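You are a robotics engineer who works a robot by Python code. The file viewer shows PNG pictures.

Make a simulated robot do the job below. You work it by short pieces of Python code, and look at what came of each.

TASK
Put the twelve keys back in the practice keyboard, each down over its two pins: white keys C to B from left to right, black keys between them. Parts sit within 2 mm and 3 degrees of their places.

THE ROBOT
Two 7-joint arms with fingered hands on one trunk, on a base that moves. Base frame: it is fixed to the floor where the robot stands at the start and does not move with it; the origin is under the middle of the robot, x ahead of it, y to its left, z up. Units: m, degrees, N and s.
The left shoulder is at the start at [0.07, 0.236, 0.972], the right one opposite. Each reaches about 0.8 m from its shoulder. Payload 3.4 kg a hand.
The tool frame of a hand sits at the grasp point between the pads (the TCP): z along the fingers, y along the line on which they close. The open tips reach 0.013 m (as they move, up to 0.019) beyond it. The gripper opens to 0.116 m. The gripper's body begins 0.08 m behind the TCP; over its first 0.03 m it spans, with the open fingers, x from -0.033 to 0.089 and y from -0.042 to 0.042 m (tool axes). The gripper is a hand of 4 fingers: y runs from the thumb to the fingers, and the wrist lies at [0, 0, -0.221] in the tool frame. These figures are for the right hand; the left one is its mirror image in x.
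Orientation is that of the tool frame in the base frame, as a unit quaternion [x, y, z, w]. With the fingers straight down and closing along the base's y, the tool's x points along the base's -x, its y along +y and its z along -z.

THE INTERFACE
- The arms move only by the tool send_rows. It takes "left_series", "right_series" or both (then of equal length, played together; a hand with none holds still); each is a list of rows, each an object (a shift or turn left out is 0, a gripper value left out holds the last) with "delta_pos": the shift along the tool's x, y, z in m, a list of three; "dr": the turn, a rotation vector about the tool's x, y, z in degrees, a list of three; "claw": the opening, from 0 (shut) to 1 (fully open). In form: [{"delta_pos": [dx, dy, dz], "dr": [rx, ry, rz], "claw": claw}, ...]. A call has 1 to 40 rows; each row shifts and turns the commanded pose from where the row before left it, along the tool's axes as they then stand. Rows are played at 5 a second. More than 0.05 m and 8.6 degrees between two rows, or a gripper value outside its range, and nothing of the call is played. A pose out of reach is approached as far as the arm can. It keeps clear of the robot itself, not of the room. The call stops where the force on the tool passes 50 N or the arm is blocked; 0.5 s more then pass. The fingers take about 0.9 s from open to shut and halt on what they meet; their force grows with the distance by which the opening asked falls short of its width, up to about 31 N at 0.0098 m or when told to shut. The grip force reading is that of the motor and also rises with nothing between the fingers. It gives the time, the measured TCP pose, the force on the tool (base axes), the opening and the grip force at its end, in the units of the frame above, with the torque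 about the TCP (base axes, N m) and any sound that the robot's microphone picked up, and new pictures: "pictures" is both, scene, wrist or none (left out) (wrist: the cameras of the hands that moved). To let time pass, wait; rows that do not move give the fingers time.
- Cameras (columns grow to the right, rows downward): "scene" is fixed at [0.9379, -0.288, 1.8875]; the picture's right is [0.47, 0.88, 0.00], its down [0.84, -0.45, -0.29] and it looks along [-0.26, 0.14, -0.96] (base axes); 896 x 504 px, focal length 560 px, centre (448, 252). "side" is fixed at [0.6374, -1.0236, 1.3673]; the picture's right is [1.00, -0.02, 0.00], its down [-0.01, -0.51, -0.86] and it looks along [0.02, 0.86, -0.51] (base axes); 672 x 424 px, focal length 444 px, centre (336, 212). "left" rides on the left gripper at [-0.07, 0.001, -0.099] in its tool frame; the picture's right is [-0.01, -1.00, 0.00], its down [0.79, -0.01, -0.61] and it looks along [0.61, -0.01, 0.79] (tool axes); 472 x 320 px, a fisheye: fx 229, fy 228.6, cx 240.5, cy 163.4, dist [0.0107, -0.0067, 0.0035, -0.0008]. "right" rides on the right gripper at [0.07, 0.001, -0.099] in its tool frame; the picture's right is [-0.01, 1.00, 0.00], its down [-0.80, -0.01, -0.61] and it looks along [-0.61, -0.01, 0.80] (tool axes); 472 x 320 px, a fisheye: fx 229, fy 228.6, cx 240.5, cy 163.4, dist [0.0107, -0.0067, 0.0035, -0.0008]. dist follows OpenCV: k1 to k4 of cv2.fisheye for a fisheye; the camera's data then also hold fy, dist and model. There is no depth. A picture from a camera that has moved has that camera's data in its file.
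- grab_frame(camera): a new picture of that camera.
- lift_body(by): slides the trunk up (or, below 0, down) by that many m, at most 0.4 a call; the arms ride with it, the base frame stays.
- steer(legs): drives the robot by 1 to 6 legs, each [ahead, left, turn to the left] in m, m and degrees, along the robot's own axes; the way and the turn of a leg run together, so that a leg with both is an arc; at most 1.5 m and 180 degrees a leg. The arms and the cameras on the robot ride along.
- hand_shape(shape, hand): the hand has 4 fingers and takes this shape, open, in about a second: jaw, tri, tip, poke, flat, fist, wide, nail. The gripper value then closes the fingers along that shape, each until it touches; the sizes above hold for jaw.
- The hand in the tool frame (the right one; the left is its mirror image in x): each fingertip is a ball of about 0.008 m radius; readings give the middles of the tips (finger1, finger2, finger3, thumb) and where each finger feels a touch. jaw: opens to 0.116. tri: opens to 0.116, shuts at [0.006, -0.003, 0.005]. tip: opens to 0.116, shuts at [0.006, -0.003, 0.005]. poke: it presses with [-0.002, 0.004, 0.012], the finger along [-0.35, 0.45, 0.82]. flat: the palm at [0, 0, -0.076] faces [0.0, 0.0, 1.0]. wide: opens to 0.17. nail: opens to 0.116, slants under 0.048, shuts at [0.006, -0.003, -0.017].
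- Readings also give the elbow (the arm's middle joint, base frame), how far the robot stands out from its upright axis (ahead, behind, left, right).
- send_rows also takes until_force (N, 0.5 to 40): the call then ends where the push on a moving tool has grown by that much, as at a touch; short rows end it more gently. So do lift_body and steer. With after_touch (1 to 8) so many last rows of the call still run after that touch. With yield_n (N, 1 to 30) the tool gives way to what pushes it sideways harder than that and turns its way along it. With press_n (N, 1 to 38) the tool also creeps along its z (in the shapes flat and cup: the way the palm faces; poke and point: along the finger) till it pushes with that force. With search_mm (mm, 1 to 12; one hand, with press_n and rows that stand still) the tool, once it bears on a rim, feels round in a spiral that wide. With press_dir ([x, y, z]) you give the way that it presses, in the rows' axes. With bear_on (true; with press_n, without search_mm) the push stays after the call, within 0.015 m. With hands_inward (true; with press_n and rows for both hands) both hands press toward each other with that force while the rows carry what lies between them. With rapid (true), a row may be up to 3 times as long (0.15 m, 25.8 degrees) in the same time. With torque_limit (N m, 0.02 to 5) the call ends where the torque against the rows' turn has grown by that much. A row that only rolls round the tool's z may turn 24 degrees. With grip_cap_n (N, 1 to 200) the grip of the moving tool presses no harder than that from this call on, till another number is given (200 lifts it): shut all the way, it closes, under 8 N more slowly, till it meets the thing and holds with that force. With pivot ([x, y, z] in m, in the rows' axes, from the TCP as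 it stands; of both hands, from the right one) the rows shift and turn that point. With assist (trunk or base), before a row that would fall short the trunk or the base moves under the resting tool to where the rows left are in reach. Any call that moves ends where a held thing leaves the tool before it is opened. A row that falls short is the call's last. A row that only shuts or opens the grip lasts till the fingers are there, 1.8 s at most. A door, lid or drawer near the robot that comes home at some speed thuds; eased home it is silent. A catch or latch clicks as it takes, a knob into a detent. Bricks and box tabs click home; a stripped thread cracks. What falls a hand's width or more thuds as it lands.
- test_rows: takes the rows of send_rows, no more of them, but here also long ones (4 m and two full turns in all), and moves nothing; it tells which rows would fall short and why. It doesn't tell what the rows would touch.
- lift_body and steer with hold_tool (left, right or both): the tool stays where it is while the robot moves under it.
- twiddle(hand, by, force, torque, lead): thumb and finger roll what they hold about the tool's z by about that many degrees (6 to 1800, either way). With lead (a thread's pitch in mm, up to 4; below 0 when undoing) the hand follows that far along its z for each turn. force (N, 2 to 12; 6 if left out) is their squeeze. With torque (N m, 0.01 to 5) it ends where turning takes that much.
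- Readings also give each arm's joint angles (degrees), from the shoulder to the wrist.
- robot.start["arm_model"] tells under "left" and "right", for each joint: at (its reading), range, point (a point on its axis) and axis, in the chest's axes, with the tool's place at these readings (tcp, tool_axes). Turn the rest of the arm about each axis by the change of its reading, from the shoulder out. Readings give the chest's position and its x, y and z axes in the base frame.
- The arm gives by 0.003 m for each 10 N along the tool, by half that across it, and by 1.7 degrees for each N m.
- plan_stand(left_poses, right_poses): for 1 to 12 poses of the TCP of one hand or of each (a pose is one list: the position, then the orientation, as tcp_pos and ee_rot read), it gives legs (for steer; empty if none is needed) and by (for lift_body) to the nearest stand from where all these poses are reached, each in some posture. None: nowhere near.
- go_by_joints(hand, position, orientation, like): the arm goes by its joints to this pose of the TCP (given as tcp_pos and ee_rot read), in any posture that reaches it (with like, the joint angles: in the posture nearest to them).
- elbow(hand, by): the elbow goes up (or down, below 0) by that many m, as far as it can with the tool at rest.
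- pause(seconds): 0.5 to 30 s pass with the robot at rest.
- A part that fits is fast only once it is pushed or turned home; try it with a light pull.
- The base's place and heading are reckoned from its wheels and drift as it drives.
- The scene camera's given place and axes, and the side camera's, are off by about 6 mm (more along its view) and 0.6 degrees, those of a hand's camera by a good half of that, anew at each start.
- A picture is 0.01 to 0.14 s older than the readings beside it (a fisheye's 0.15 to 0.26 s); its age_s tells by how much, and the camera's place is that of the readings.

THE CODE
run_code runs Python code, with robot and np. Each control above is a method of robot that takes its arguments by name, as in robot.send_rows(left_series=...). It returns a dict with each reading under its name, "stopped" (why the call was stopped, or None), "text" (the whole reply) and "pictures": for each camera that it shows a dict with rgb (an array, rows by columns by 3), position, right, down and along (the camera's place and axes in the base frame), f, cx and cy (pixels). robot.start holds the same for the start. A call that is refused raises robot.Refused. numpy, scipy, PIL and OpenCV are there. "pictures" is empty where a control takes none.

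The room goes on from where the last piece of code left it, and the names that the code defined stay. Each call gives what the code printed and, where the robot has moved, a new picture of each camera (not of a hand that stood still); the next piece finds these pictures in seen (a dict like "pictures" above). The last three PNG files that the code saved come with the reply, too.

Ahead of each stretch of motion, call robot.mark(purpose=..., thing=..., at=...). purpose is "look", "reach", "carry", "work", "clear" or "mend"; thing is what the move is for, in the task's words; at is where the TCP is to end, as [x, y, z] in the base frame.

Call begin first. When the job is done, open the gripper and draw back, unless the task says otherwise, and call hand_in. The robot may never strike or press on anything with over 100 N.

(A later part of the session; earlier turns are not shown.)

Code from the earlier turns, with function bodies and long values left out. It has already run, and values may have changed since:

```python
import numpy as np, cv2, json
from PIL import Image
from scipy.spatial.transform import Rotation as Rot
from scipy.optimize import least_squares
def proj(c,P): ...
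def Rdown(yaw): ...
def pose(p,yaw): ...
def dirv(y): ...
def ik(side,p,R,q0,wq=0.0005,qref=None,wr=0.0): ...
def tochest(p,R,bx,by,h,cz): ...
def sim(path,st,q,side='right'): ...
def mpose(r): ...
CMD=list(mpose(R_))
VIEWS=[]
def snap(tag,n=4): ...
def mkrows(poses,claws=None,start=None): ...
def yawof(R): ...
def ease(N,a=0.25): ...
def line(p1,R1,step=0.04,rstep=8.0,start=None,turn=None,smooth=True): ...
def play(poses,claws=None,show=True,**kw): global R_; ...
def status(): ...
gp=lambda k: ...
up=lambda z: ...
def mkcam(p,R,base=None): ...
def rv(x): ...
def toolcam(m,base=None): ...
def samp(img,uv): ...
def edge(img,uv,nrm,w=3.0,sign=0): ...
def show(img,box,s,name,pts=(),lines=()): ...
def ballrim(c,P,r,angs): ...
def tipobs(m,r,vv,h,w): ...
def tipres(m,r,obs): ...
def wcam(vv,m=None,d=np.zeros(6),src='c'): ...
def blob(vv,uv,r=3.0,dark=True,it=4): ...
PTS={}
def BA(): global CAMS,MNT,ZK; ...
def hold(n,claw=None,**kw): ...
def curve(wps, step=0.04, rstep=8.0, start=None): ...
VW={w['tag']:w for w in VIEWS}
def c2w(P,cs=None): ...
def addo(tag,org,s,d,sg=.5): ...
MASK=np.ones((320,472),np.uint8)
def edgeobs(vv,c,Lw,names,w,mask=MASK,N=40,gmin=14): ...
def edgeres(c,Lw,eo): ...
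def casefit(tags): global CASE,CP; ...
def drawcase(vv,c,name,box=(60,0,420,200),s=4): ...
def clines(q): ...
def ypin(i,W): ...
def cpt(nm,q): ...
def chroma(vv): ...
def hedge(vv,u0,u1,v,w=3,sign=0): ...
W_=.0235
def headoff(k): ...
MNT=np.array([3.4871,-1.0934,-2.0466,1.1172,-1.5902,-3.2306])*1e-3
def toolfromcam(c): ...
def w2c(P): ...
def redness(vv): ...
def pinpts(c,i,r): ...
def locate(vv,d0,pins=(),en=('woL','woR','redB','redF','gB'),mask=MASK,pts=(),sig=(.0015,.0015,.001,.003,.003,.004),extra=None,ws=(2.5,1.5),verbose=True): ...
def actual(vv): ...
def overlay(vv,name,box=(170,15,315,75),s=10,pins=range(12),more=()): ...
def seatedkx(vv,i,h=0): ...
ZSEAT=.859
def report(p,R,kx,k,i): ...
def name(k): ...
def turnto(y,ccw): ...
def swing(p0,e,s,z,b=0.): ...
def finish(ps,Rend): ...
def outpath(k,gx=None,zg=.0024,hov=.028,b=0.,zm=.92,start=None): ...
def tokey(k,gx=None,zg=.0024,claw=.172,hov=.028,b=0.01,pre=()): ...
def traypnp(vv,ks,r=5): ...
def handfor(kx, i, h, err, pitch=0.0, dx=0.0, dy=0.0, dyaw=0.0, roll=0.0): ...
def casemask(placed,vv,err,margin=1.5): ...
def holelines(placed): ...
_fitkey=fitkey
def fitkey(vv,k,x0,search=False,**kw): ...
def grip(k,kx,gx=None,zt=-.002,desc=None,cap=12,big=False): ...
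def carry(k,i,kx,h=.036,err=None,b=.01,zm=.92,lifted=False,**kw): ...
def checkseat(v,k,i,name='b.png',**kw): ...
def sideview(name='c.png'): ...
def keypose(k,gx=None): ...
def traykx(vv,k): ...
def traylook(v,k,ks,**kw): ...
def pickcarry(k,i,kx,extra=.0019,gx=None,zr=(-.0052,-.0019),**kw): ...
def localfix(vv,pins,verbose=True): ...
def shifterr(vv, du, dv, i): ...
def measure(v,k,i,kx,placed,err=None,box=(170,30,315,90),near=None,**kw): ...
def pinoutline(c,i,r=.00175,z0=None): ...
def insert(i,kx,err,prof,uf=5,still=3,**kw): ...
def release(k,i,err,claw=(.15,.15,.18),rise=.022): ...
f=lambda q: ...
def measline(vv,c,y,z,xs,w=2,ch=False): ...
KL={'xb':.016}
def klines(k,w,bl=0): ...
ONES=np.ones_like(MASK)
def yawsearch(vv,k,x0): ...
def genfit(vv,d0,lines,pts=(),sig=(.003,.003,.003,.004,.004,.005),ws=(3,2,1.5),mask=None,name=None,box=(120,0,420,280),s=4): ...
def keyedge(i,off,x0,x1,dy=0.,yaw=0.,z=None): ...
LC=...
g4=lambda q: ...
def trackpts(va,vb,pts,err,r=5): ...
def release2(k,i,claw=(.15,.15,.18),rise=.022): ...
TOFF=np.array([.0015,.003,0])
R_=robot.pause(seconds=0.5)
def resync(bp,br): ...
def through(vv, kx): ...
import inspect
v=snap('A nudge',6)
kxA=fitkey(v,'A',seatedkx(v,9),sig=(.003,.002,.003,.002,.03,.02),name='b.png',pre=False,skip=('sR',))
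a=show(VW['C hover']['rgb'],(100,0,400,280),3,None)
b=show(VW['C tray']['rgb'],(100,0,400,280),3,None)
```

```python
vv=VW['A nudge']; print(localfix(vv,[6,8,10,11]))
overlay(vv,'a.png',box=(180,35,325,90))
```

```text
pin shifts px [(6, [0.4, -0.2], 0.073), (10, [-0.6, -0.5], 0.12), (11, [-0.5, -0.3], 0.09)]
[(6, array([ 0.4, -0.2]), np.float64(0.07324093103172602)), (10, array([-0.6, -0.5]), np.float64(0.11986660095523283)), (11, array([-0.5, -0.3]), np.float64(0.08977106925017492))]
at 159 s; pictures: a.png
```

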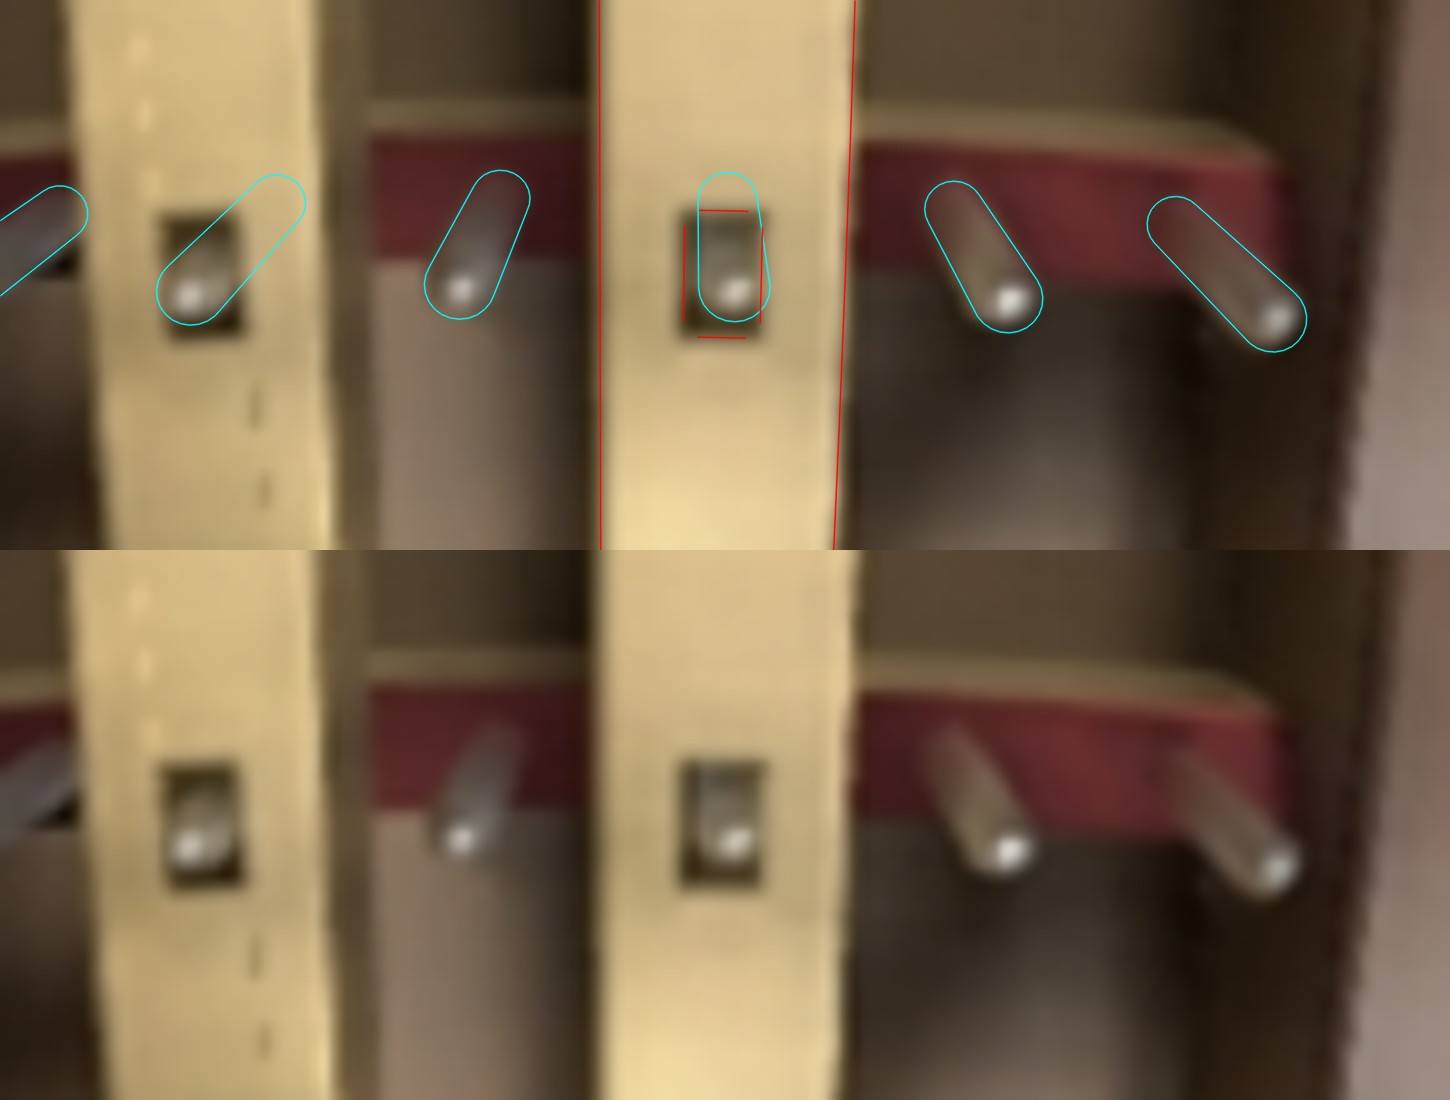

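```python
ERR0=np.r_[.002,.0047,-.0028,np.radians([-.14,-.5,-.1])]
NM={'b2':'black key C#'}
_name=name
def name(k): return NM.get(k) or _name(k)
v=tokey('b2',gx=.058,zg=.009,claw=.128,hov=.028)
show(v['rgb'],(150,0,330,280),4,'a.png')
```

```text
t 165.6 stop None p [ 0.7642 -0.4421  0.8602] err mm [ 1.3  0.8 -1.2] rot err [-0.13 -0.1  -0.01] F [0.3, -0.4, 0.7] T [0.02, 0.0, -0.04] open 0.0138 gf 0.0 q [29.3, 139.7, -101.4, 91.1, -29.5, 48.3, 87.7] cz 1.1016
at 166 s; pictures: scene, right, side, a.png
```

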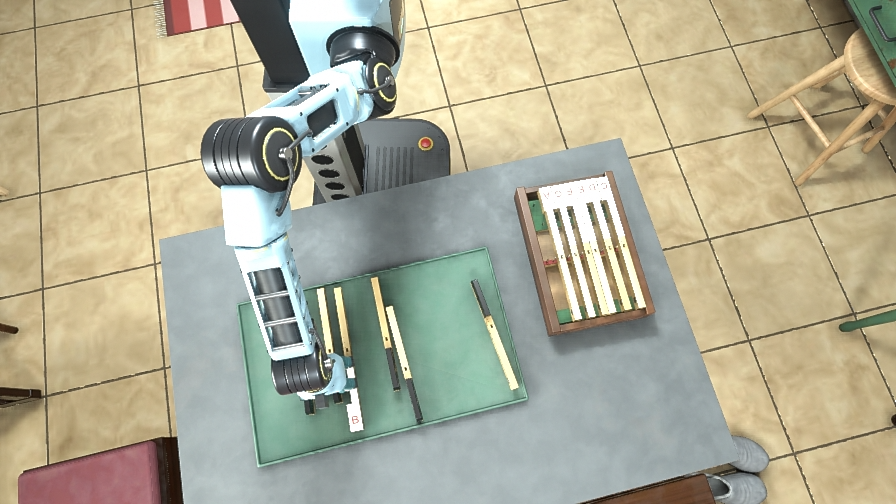

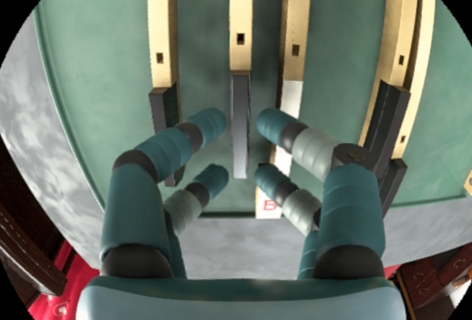

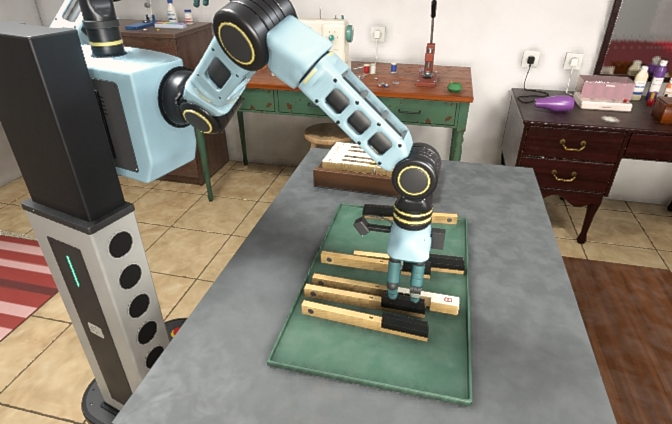

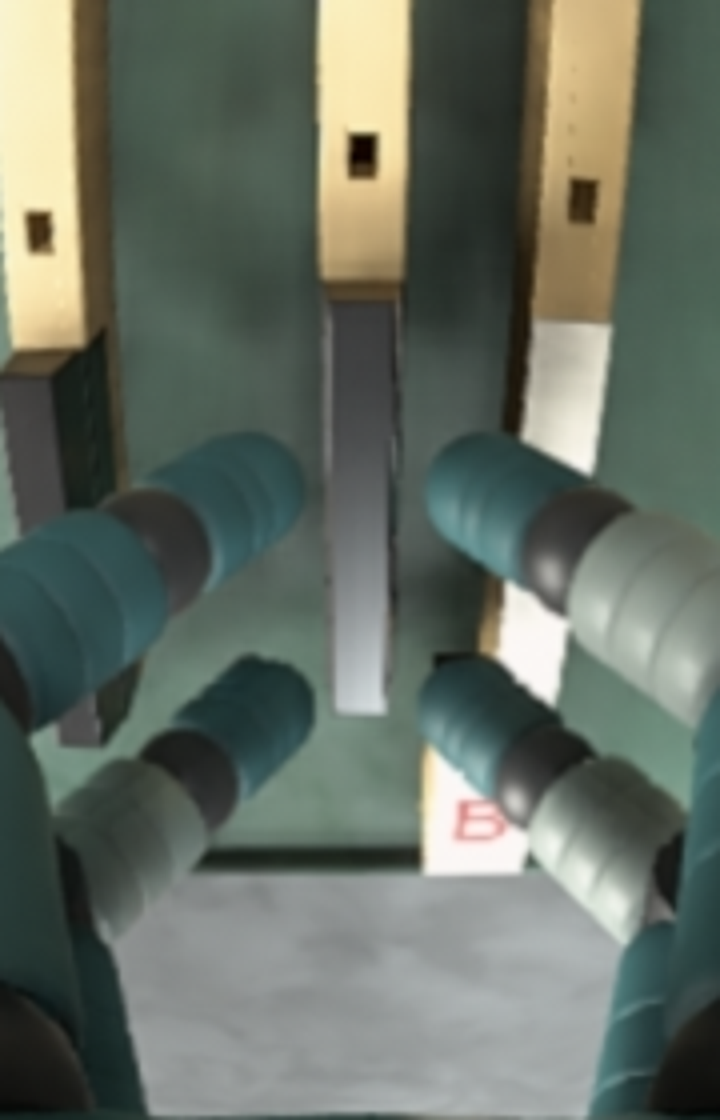

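```python
ct=toolcam(MNT); print({k:np.round(x,4) for k,x in ct.items() if k in('position','right','down','along')})
p,R=v['cp'],v['cR']
def tkx(k):
    g,y=keypose(k); return np.r_[R.T@(PTS['h'+k]-TOFF-p),Rot.from_matrix(R.T@Rdown(y)).as_rotvec()]
xB=tkx('B'); print(xB); xB[1]-=.003; xB[5]+=np.radians(1.2)
kB=fitkey(v,'B',xB,sig=(.003,.003,.003,.002,.005,.03),skip=('HL','sL'),search=True); lB=v['klines']
k2=fitkey(v,'b2',tkx('b2'),sig=(.003,.003,.003,.002,.005,.03),search=True); l2=v['klines']
k1=fitkey(v,'b1',tkx('b1'),sig=(.003,.003,.003,.002,.005,.03),search=True); l1=v['klines']
BT=dict(xr=-.019,xf=-.097,xtr=-.019,xtf=-.097,h=.0125,wt=.0087,wb=.0122)
def btop(kx):
    b=BT; Rk=rv(kx[3:]); T=lambda P:np.array(P)@Rk.T+kx[:3]
    top=[[b['xtr'],-b['wt']/2,-b['h']],[b['xtr'],b['wt']/2,-b['h']],[b['xtf'],b['wt']/2,-b['h']],[b['xtf'],-b['wt']/2,-b['h']]]
    bot=[[b['xr'],-b['wb']/2,0],[b['xr'],b['wb']/2,0],[b['xf'],b['wb']/2,0],[b['xf'],-b['wb']/2,0]]
    L=[]
    for Q,col in((top,(255,255,0)),(bot,(0,255,255))):
        for j in range(4): L.append((proj(ct,T(np.linspace(Q[j],Q[(j+1)%4],14))),col))
    return L
show(v['rgb'],(140,20,320,230),7,'a.png',lines=lB+l2+l1+btop(k2)+btop(k1))
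```

```text
{'position': array([ 0.0735, -0.0001, -0.101 ]), 'right': array([-0.0063,  1.    ,  0.0013]), 'down': array([-0.7943, -0.0042, -0.6075]), 'along': array([-0.6075, -0.0049,  0.7943])}
[ 0.0527  0.0352  0.037  -0.      0.     -0.0144]
key B pos mm [52.61 31.84 35.25] rot deg [-0.    0.05  0.77] w [12.34  0.23] res {'hB': 0.15, 'hF': -0.15, 'hL': 0.07, 'hR': -0.34, 'wL': -0.08, 'wR': 0.02, 'tL': 0.06, 'tR': -0.11, 'HR': 0.17, 'front': 0.01}
key b2 pos mm [58.51 -0.26 33.91] rot deg [0.   0.   0.93] w [12.42  0.4 ] res {'hB': 0.11, 'hF': -0.11, 'hL': 0.13, 'hR': -0.21, 'wL': -0.01, 'wR': -0.01}
key b1 pos mm [ 49.64 -49.07  35.11] rot deg [0.   0.   3.57] w [12.54  0.4 ] res {'hB': 0.08, 'hF': -0.09, 'hL': 0.16, 'hR': -0.13, 'wL': -0.0, 'wR': 0.01}
at 166 s; pictures: a.png
```

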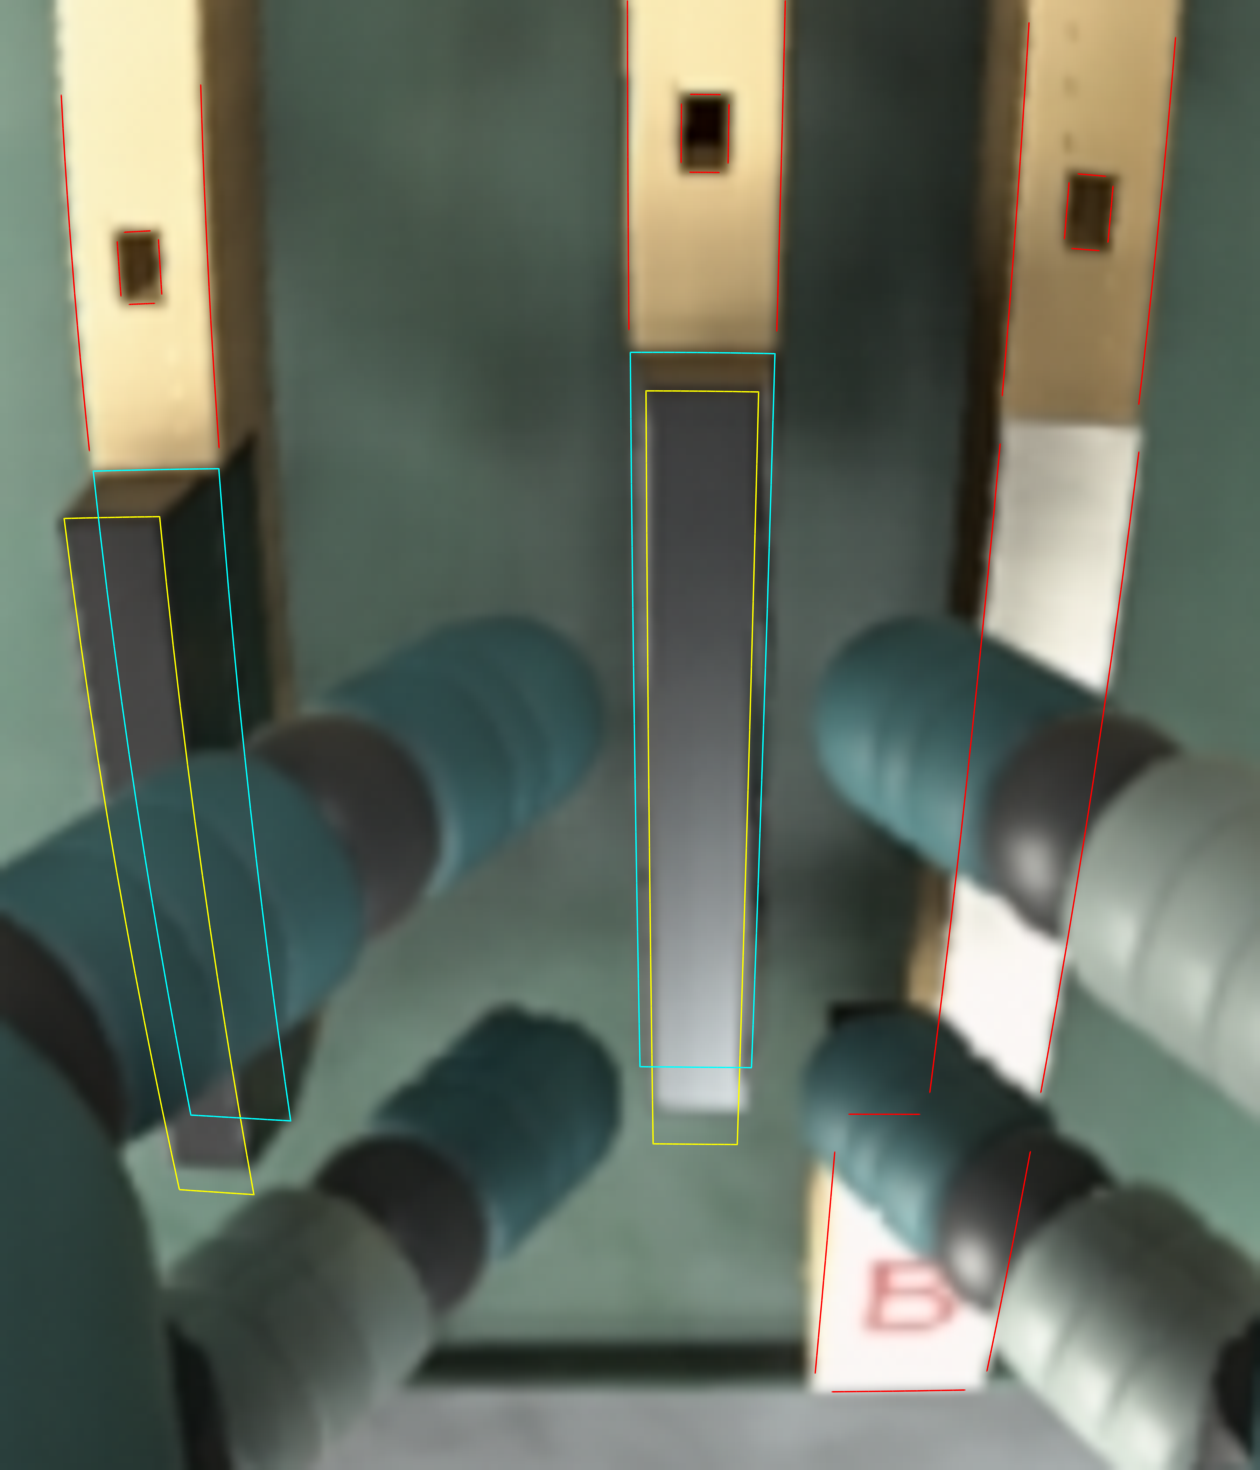

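```python
BP=dict(w=.0124,xr=-.019,xtr=-.019,xtf=-.091,h=.0125,wt=.0087,xb=.016)
def blines(b):
    w,h,wt=b['w'],b['h'],b['wt']
    L={'hB':([.0033,-.0012,0],[.0033,.0012,0]),'hF':([-.0033,-.0012,0],[-.0033,.0012,0]),'hL':([-.0025,-.0019,0],[.0025,-.0019,0]),'hR':([-.0025,.0019,0],[.0025,.0019,0])}
    for s,nm in((-1,'L'),(1,'R')):
        L['w'+nm]=([b['xb'],s*w/2,0],[-.017,s*w/2,0]); L['t'+nm]=([-.021,s*wt/2,-h],[-.089,s*wt/2,-h])
    L['rb']=([b['xr'],-.0045,0],[b['xr'],.0045,0]); L['rt']=([b['xtr'],-.003,-h],[b['xtr'],.003,-h]); L['ft']=([b['xtf'],-.003,-h],[b['xtf'],.003,-h])
    return {a:np.array(c,float) for a,c in L.items()}
def bobs(vv,x,b,w,skip=(),mask=None,gmin=6):
    Lw={a:c@rv(x[3:6]).T+x[:3] for a,c in blines(b).items()}; eo=[]
    for a in Lw:
        if a in skip: continue
        ww={'hL':min(w,2.5),'hR':min(w,2.5),'tL':min(w,1.3),'tR':min(w,1.3),'rt':min(w,2),'rb':min(w,2.5)}.get(a,w)
        eo+=edgeobs(vv,ct,Lw,[a],ww,mask=ONES if mask is None else mask,N={'h':5,'w':14,'t':24,'r':6,'f':6}[a[0]],gmin=gmin)
    return eo
def bres(x,b,eo): return edgeres(ct,{a:c@rv(x[3:6]).T+x[:3] for a,c in blines(b).items()},eo)
X=[np.r_[k2[:2],.0352,0,0.001,k2[5]],np.r_[k1[:2],.0352,0,0.001,k1[5]]]
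for xx,kk in zip(X,(k2,k1)):
    xx[:2]=ct['position'][:2]+(kk[:2]-ct['position'][:2])*(.0352+.101)/(kk[2]+.101)
keys=['w','xr','xtr','xtf','h','wt']
for w in (3,2,1.5):
    EO=[bobs(v,X[0],BP,w),bobs(v,X[1],BP,w,mask=MASK)]
    def unp(q): 
        b=dict(BP,**dict(zip(keys,q[:6]))); return b,[np.r_[q[6+3*j:8+3*j],.0352,0,.001,q[8+3*j]] for j in range(2)]
    def f(q):
        b,Xs=unp(q); return np.concatenate([bres(x,b,eo)/.5 for x,eo in zip(Xs,EO)])
    q=least_squares(f,np.r_[[BP[k] for k in keys],X[0][[0,1,5]],X[1][[0,1,5]]],loss='soft_l1',x_scale=.001).x
    BP,X=unp(q)
print({k:round(x*1e3,2) for k,x in BP.items()},[ (x[:3]*1e3).round(2).tolist()+[round(np.degrees(x[5]),2)] for x in X])
for x,eo in zip(X,EO): print({e[0]:(len(e[1]),round(float(bres(x,BP,[e]).mean()),2),round(float(bres(x,BP,[e]).std()),2)) for e in eo})
def bdraw(x,b=None): return [(proj(ct,np.linspace(*(c@rv(x[3:6]).T+x[:3]),12)),(255,0,0)) for c in blines(BP if b is None else b).values()]
show(v['rgb'],(140,20,320,230),7,'a.png',lines=bdraw(X[0])+bdraw(X[1]))
```

```text
{'w': np.float64(12.55), 'xr': np.float64(-18.95), 'xtr': np.float64(-18.46), 'xtf': np.float64(-92.86), 'h': np.float64(13.05), 'wt': np.float64(8.5), 'xb': 16.0} [[58.36, -0.23, 35.2, np.float64(0.69)], [49.63, -49.1, 35.2, np.float64(3.29)]]
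{'hB': (5, 0.15, 0.04), 'hF': (5, -0.17, 0.0), 'hL': (5, 0.24, 0.1), 'hR': (5, -0.22, 0.1), 'wL': (14, -0.07, 0.1), 'tL': (19, 0.05, 0.22), 'wR': (14, -0.1, 0.18), 'tR': (23, 0.11, 0.59), 'rb': (6, 0.09, 0.05), 'rt': (6, -0.06, 0.05), 'ft': (6, 0.0, 0.1)}
{'hB': (5, 0.09, 0.12), 'hF': (5, -0.07, 0.25), 'hL': (5, 0.16, 0.12), 'hR': (5, -0.14, 0.14), 'wL': (14, -0.01, 0.14), 'tL': (8, -0.01, 0.26), 'wR': (14, 0.02, 0.13), 'tR': (10, 0.01, 0.16), 'rb': (6, -0.1, 0.05), 'rt': (6, 0.13, 0.4)}
at 166 s; pictures: a.png
```

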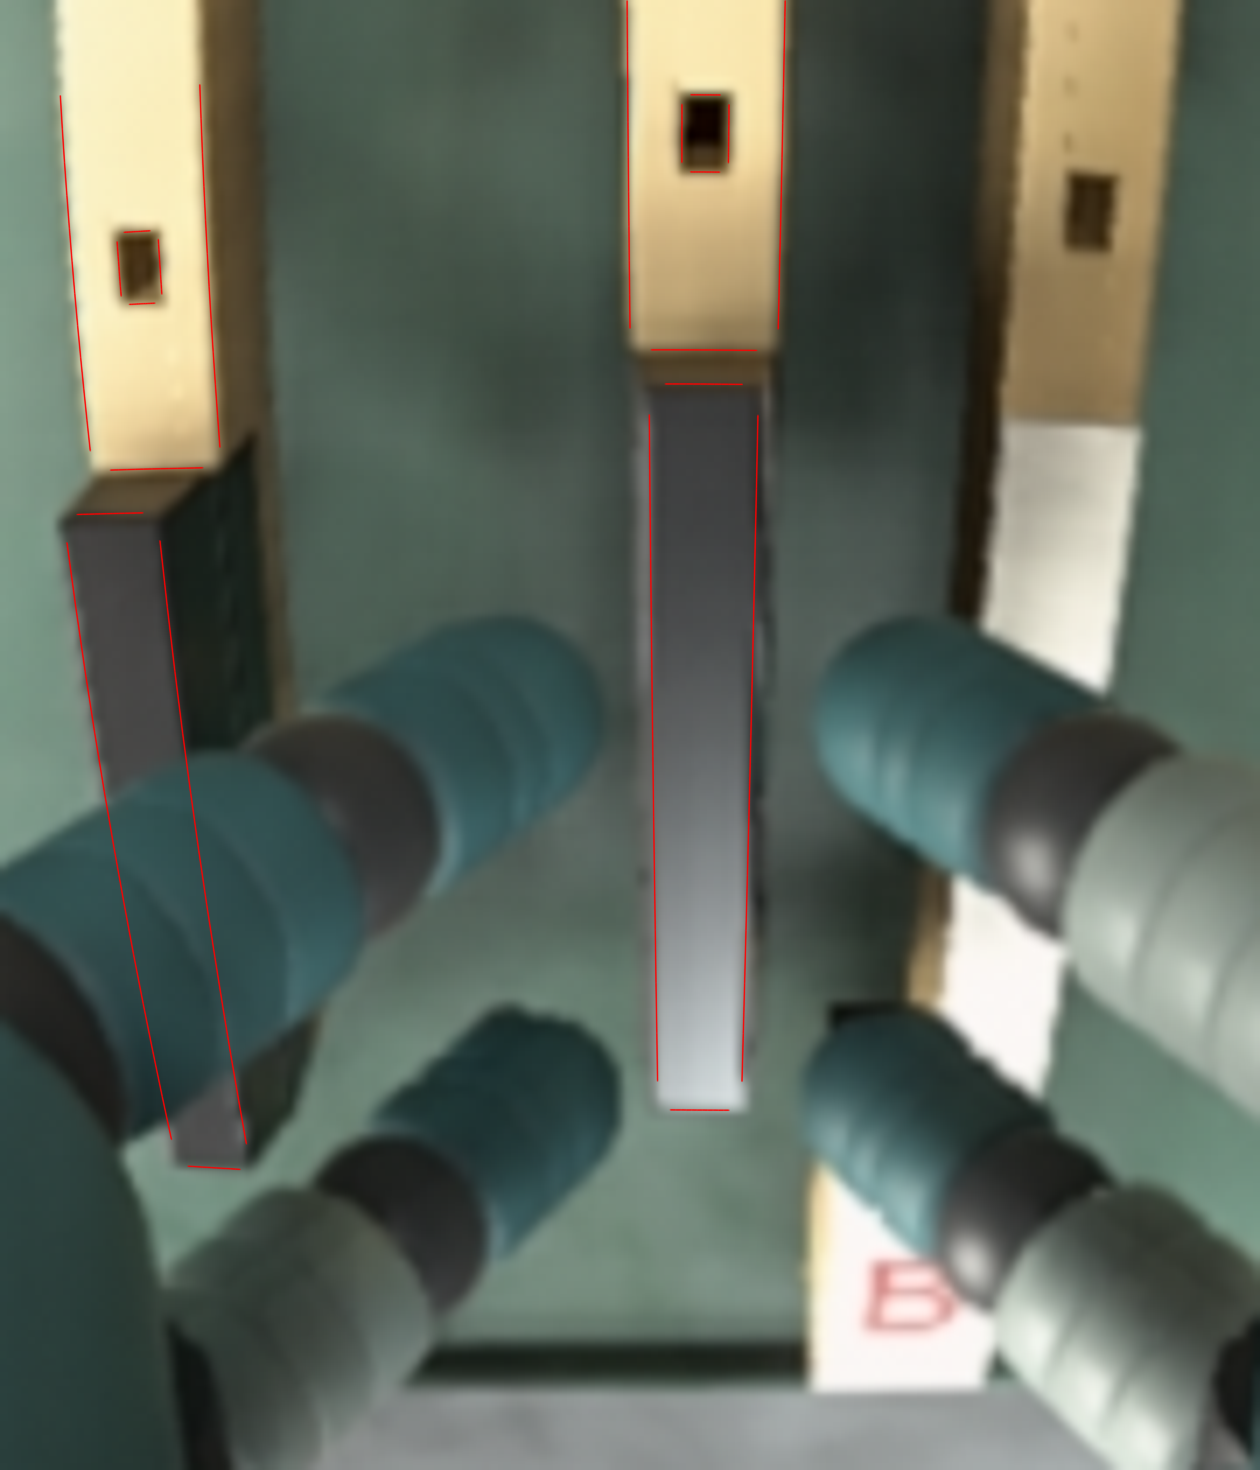

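```python
for vv in VIEWS:
    if 'key' in vv and any(s in vv['tag'] for s in('grip','hover')):
        k=vv['key']; print(vv['tag'],(k[:3]*1e3).round(2),np.degrees(k[3:]).round(2),'y at tcp',round((k[1]-k[0]*k[5])*1e3,2),'tips y',(vv['tips'][:,1]*1e3).round(1),'z',(vv['tips'][:,2]*1e3).round(1))
print(v['tips'])
def fitb(vv,x0,sig=(.003,.002,.002,.02,.02,.02),ws=(3,2,1.5),name='b.png',skip=(),pre=True,mask=None):
    x0=np.array(x0,float)
    if pre:
        x=_fitkey(vv,'b1',x0,quiet=True,ws=(2.5,),skip=('wL','wR'),sig=(.003,.003,.0002,.001,.001,.001)); x=yawsearch(vv,'b1',x)
        x=_fitkey(vv,'b1',x,quiet=True,pre=False,ws=(2,),sig=(.003,.003,.0002,.001,.001,.02)); x0[[0,1,5]]=x[[0,1,5]]
    x=np.r_[x0,BP['w']]
    for w in ws:
        eo=bobs(vv,x,dict(BP,w=x[6]),w,skip=skip,mask=mask)
        x=least_squares(lambda x:np.r_[bres(x,dict(BP,w=x[6]),eo)/.5,(x[:6]-x0)/sig,(x[6]-BP['w'])/.0001],x,loss='soft_l1',x_scale=.001).x
    b=dict(BP,w=x[6])
    print('black pos mm',(x[:3]*1e3).round(2),'rot deg',np.degrees(x[3:6]).round(2),'w',round(x[6]*1e3,2),'res',{e[0]:(len(e[1]),round(float(bres(x,b,[e]).mean()),2)) for e in eo})
    vv['key']=x[:6]; vv['klines']=bdraw(x,b)
    if name: show(vv['rgb'],(195,0,290,230),5,name,lines=vv['klines'])
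    return x[:6]
kb=fitb(v,X[0],name=None)
```

```text
F grip [59.65  0.46 -3.41] [ 0.21 -0.25 -0.01] y at tcp 0.47 tips y [ 12.4  12.4 -10.6 -10.9] z [4.  3.7 3.6 4.3]
F hover [60.15  0.59 -3.6 ] [ 0.08 -0.73  0.14] y at tcp 0.44 tips y [ 12.4  12.4 -10.6 -10.9] z [4.  3.7 3.6 4.3]
E grip [49.04  1.09  0.35] [0.09 0.52 1.48] y at tcp -0.17 tips y [ 12.3  11.2 -13.  -10.2] z [4.9 4.3 3.7 3.6]
E hover [52.68 -2.08  0.92] [0.02 0.99 2.11] y at tcp -4.02 tips y [ 6.8  5.5 -8.1 -6.9] z [5.  5.2 5.8 6.3]
E grip [48.99 -0.15 -2.88] [ 0.04 -0.05  0.34] y at tcp -0.44 tips y [ 12.2  10.8 -11.5 -12.4] z [3.9 3.6 4.3 3.9]
E hover [49.   -0.11 -2.43] [-0.13 -0.65  0.17] y at tcp -0.26 tips y [ 12.2  10.8 -11.5 -12.4] z [3.9 3.6 4.3 3.9]
D grip [49.24  1.57 -1.99] [-0.03  0.39  0.3 ] y at tcp 1.32 tips y [ 14.1  12.7 -10.6  -9.1] z [4.  3.4 4.5 3.6]
D hover [49.08  0.55 -0.88] [ 0.07 -0.43 -0.32] y at tcp 0.83 tips y [ 12.   12.7 -10.6 -11.1] z [3.8 3.4 4.5 4.6]
C grip [-31.52  -0.53  -2.29] [ 0.   -0.37  0.38] y at tcp -0.32 tips y [ 12.4  12.2 -11.4 -12. ] z [5.4 3.8 4.4 3.1]
C hover [-31.89  -0.46  -1.81] [0.03 0.24 0.  ] y at tcp -0.46 tips y [ 11.1  11.1 -11.4 -12. ] z [3.2 4.5 4.4 3.1]
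G grip [48.97  0.16 -4.38] [ 0.37  0.25 -0.12] y at tcp 0.26 tips y [ 12.7  11.4 -10.6 -10.7] z [4.7 5.3 4.2 4.1]
G hover [49.27  0.09 -3.53] [ 0.58 -0.71 -0.13] y at tcp 0.2 tips y [ 12.5  12.5 -10.6 -10.7] z [4.  3.4 4.2 4.1]
A grip [48.03  0.47 -4.16] [-0.09  0.4  -0.18] y at tcp 0.62 tips y [ 12.2  12.  -10.8 -11.2] z [3.2 3.9 3.9 4.3]
A hover [47.97  1.1  -3.27] [ 0.18 -0.19  0.27] y at tcp 0.87 tips y [ 12.2  12.  -10.8 -11.2] z [3.2 3.9 3.9 4.3]
[[ 0.0193  0.0153  0.0049]
 [-0.019   0.0144  0.0051]
 [-0.0191 -0.0161  0.0051]
 [ 0.019  -0.0159  0.0045]]
black pos mm [58.45 -0.25 34.84] rot deg [1.46 0.28 0.95] w 12.53 res {'hB': (5, 0.09), 'hF': (5, -0.21), 'hL': (5, 0.21), 'hR': (5, -0.23), 'wL': (14, 0.0), 'tL': (20, -0.03), 'wR': (14, -0.05), 'tR': (22, 0.15), 'rb': (6, 0.08), 'rt': (6, 0.01), 'ft': (6, 0.01)}
at 166 s; pictures: none, as the robot has not moved
```

```python
def gripb(k,kx,gx=.058,zt=.0083,cap=12,yo=.0003):
    p,R=CMD; dyaw=kx[5]; R1=R@rv([0,0,dyaw])
    hole=p+R@kx[:3]; p1=hole-R1@np.array([gx,yo,zt]); p1[2]=p[2]-(kx[2]-zt)
    ps=[]
    for s,sl in zip((.1,.35,.68,.92,1),(.55,1,1,1,1)):
        q=p+(p1-p)*sl; q[2]=p[2]+(p1[2]-p[2])*s; ps.append((q,R@rv([0,0,dyaw*sl])))
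    n=len(ps)
    play(ps+[ps[-1]]*6,[None]*(n+2)+[0.]*4,grip_cap_n=cap)
    print(R_['right_fingertips'],R_.get('right_touch'))
    v=snap(k+' grip',6); VW[v['tag']]=v
    return v,fitb(v,[gx,.0005,zt,0,0,0])
kb0=np.r_[X[0][:2],.035,0,0,np.radians(.8)]
v,kb=gripb('b2',kb0)
show(v['rgb'],(200,0,285,200),7,'a.png')
```

```text
t 168.2 stop None p [ 0.7624 -0.4438  0.8362] err mm [0.2 0.3 1.5] rot err [-0.11  0.02 -0.14] F [-0.1, -0.6, 0.5] T [-0.01, -0.01, 0.0] open 0.0058 gf 12.0 q [30.1, 136.6, -103.8, 90.5, -29.1, 45.4, 88.1] cz 1.1016
[[0.0196, 0.0111, 0.0039], [-0.0193, 0.0109, 0.0045], [-0.0179, -0.01, 0.0044], [0.0188, -0.0095, 0.0041]] [[0.0186, 0.0065, 0.0047], [-0.0193, 0.0055, 0.0051], [-0.0199, -0.0054, 0.0048], [0.0188, -0.004, 0.0057]]
black pos mm [58.06  1.06  9.15] rot deg [-1.07  0.71  0.11] w 12.43 res {'hB': (5, -0.06), 'hF': (5, -0.1), 'hL': (5, 0.21), 'hR': (5, -0.35), 'wL': (14, 0.08), 'tL': (21, -0.35), 'wR': (14, -0.08), 'tR': (24, 0.16), 'rb': (6, 0.09), 'rt': (6, 0.03), 'ft': (6, 0.03)}
at 168 s; pictures: scene, right, side, b.png, a.png
```

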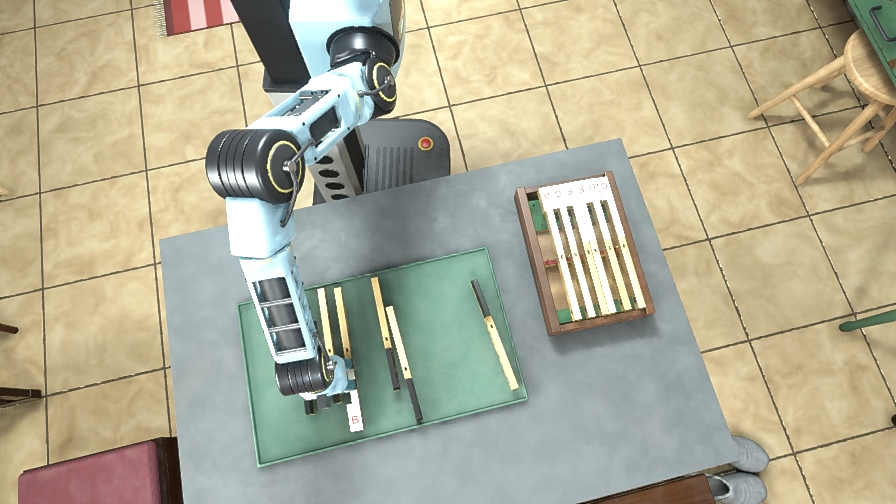

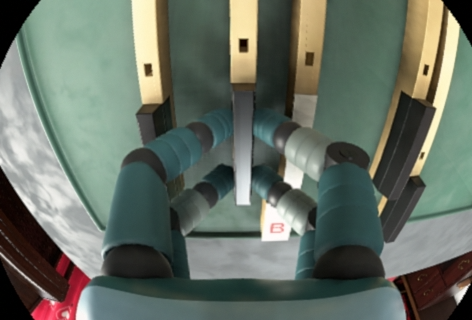

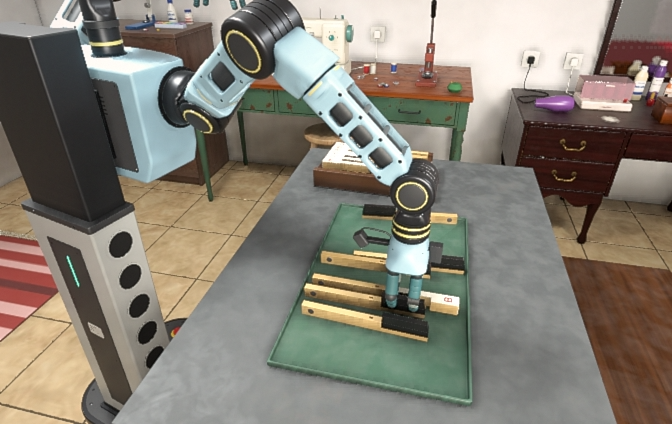

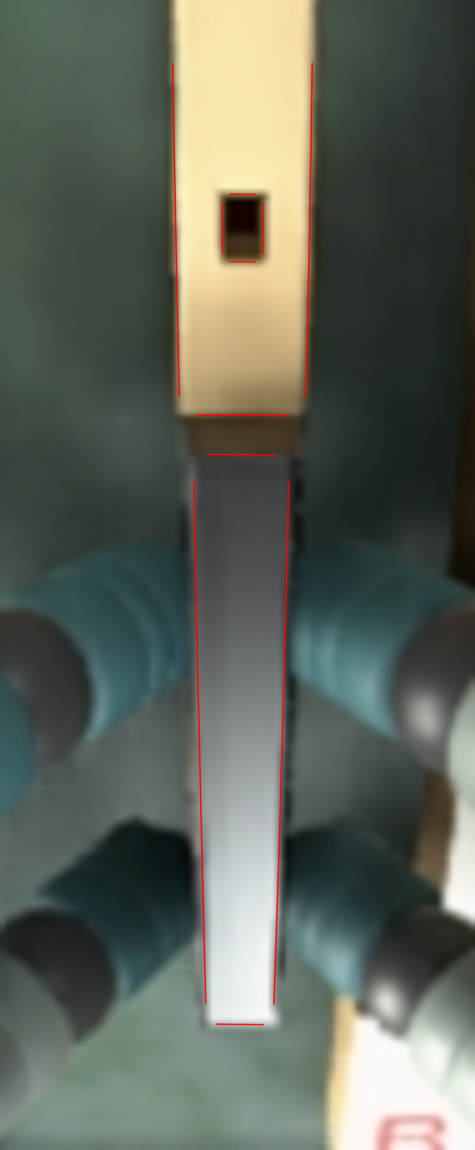

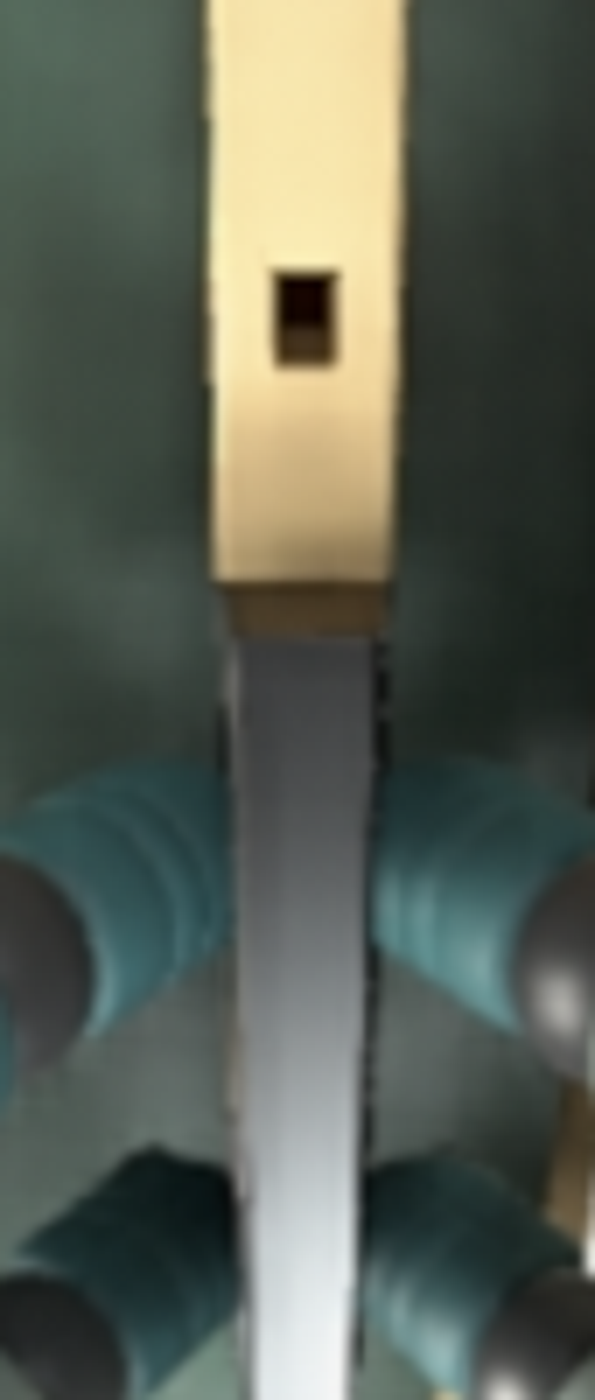

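```python
e,_=handfor(kb,1,.036,ERR0); robot.mark(purpose='carry',thing=name('b2'),at=[float(x) for x in e-up(.03)])
ps=[(CMD[0]+up(z),CMD[1]) for z in (.002,.006,.011,.014)]
play(ps+[ps[-1]]*4); print(R_['right_fingertips'],R_.get('right_touch'))
v=snap('b2 lift',6); VW[v['tag']]=v; kb1=fitb(v,kb,pre=False,name=None)
R_=robot.pause(seconds=1.5); status(); print(R_['right_fingertips'],R_.get('right_touch'))
v=snap('b2 lift2',6); VW[v['tag']]=v; kb2=fitb(v,kb1,pre=False)
```

```text
t 170.1 stop None p [ 0.7627 -0.4433  0.8488] err mm [0.5 0.8 0.1] rot err [-0.13 -0.1  -0.14] F [0.0, 0.0, -0.4] T [-0.01, -0.05, 0.02] open 0.0058 gf 12.0 q [29.3, 138.3, -102.6, 91.0, -28.8, 46.7, 88.0] cz 1.1016
[[0.0196, 0.0111, 0.0039], [-0.0193, 0.0109, 0.0045], [-0.0179, -0.01, 0.0044], [0.0188, -0.0095, 0.0041]] [[0.0196, 0.0064, 0.0049], [-0.0182, 0.0064, 0.0047], [-0.0196, -0.0053, 0.0045], [0.0192, -0.0035, 0.0052]]
black pos mm [58.12  1.14  8.9 ] rot deg [-0.84  0.62  0.24] w 12.35 res {'hB': (5, -0.0), 'hF': (5, -0.2), 'hL': (5, 0.33), 'hR': (5, -0.53), 'wL': (14, 0.06), 'tL': (18, -0.23), 'wR': (14, -0.11), 'tR': (24, 0.11), 'rb': (6, 0.26), 'rt': (6, -0.04), 'ft': (6, -0.03)}
t 171.6 stop None p [ 0.7627 -0.4433  0.8488] err mm [0.5 0.8 0.1] rot err [-0.13 -0.1  -0.14] F [-0.1, -0.1, -0.5] T [-0.02, -0.06, -0.01] open 0.0054 gf 12.2 q [29.3, 138.3, -102.6, 91.0, -28.8, 46.7, 88.0] cz 1.1016
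[[0.0196, 0.0111, 0.0039], [-0.0193, 0.0109, 0.0045], [-0.0179, -0.01, 0.0044], [0.0195, -0.0103, 0.0051]] [[0.0183, 0.0065, 0.0052], [-0.0184, 0.0061, 0.0044], [-0.0191, -0.0047, 0.0053], [0.0177, -0.0046, 0.0051]]
black pos mm [57.92  0.99 10.06] rot deg [-0.16 -0.09  0.33] w 12.42 res {'hB': (5, 0.1), 'hF': (5, -0.2), 'hL': (5, 0.1), 'hR': (5, -0.02), 'wL': (14, 0.07), 'tL': (19, -0.19), 'wR': (14, -0.07), 'tR': (24, 0.17), 'rb': (6, 0.05), 'rt': (6, 0.09), 'ft': (6, -0.0)}
at 172 s; pictures: scene, right, side, b.png
```

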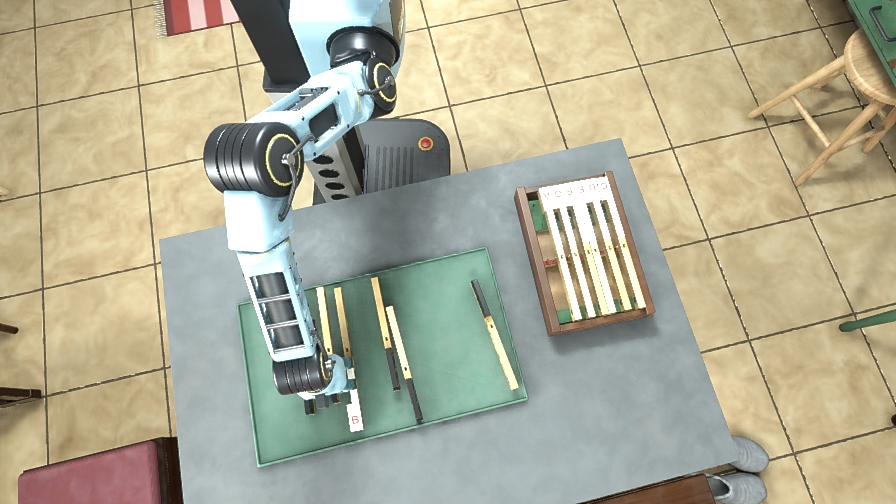

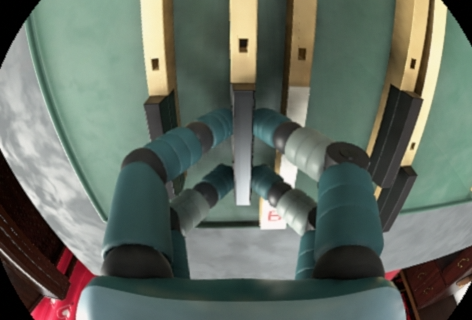

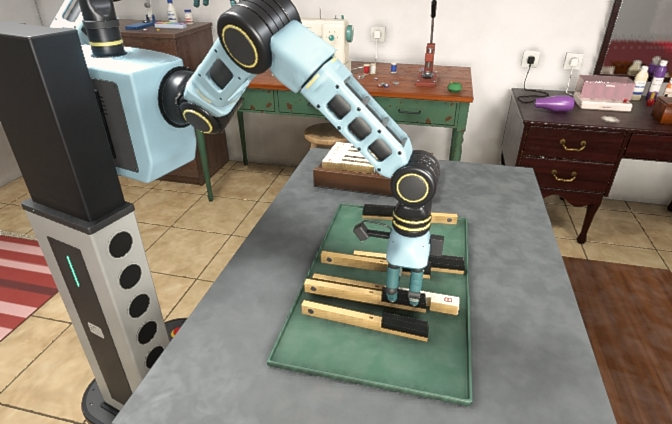

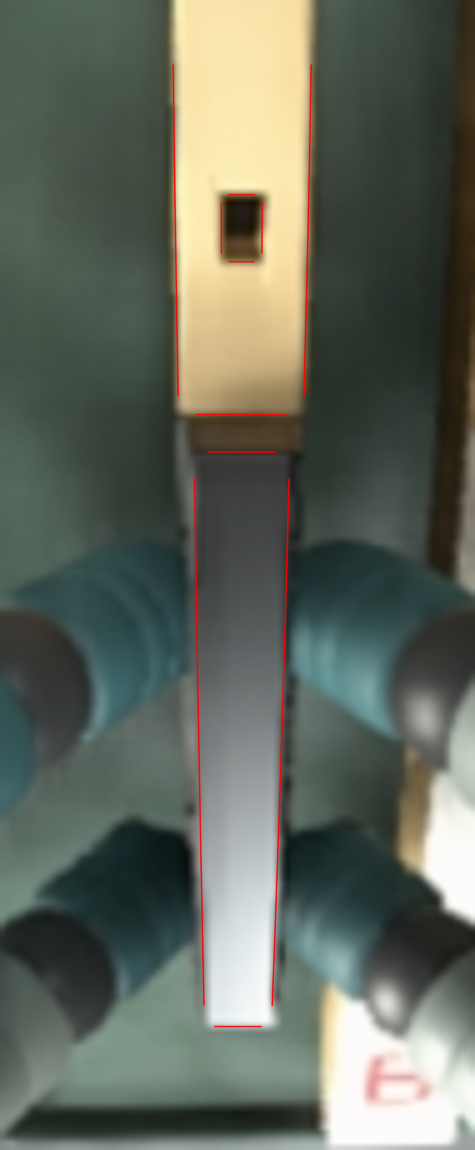

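```python
def prof(vv,v0,w=3,us=(240.5,241.5,242.5,243.5,244.5)):
    uv=np.c_[us,np.full(len(us),v0)]; e,g=edge(vv['f32'],uv,np.tile([0,1.],(len(us),1)),w); return round(float(e[:,1].mean()),2)
for t in ('b2 grip','b2 lift','b2 lift2'):
    vv=VW[t]; print(t,[prof(vv,y,2) for y in (39,52.4,83,90.8,205)])
for nm,P in (('rb',[-.019,0,0]),('rt',[-.0185,0,-.013]),('ft',[-.0929,0,-.013])):
    Q=np.array(P)+kb[:3]; print(nm,proj(ct,Q+[0,0,.001])-proj(ct,Q),proj(ct,Q+[.001,0,0])-proj(ct,Q))
```

```text
b2 grip [38.88, 52.48, 82.9, 91.08, 204.88]
b2 lift [38.8, 52.5, 82.78, 91.0, 205.3]
b2 lift2 [38.8, 52.5, 82.88, 89.6, 205.3]
rb [-0.0216 -0.5876] [-0.0018 -1.9016]
rt [-0.0267 -0.7272] [-0.0001 -2.1095]
ft [-0.0132 -1.1649] [ 0.005  -1.0555]
at 172 s; pictures: none, as the robot has not moved
```

```python
kb=np.r_[.05805,.0011,.0096,np.radians([0,.2,.25])]
v=carry('b2',1,kb,h=.034,lifted=True,dx=.0005)
kb1=fitb(v,kb,pre=False,sig=(.003,.002,.001,.003,.005,.02))
show(v['rgb'],(120,0,400,240),5,'a.png')
```

```text
t 177.9 stop None p [0.752  0.1676 0.9047] err mm [ 4.7  1.9 -0.9] rot err [ 0.11 -0.16 -0.76] F [-0.2, -0.3, -0.4] T [0.03, 0.06, -0.04] open 0.0061 gf 12.0 q [-47.4, 137.2, 26.2, 80.9, -52.1, 67.8, 1.7] cz 1.1018
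black pos mm [58.13  0.54  9.98] rot deg [-0.02 -0.27 -0.1 ] w 12.06 res {'hB': (5, 0.21), 'hF': (5, -0.36), 'hL': (5, 0.09), 'hR': (4, 0.06), 'wL': (14, 0.1), 'tL': (18, -0.12), 'wR': (14, -0.08), 'tR': (17, 0.21), 'rb': (6, -0.05), 'rt': (6, 0.14), 'ft': (6, -0.05)}
at 178 s; pictures: scene, right, side, b.png, a.png
```

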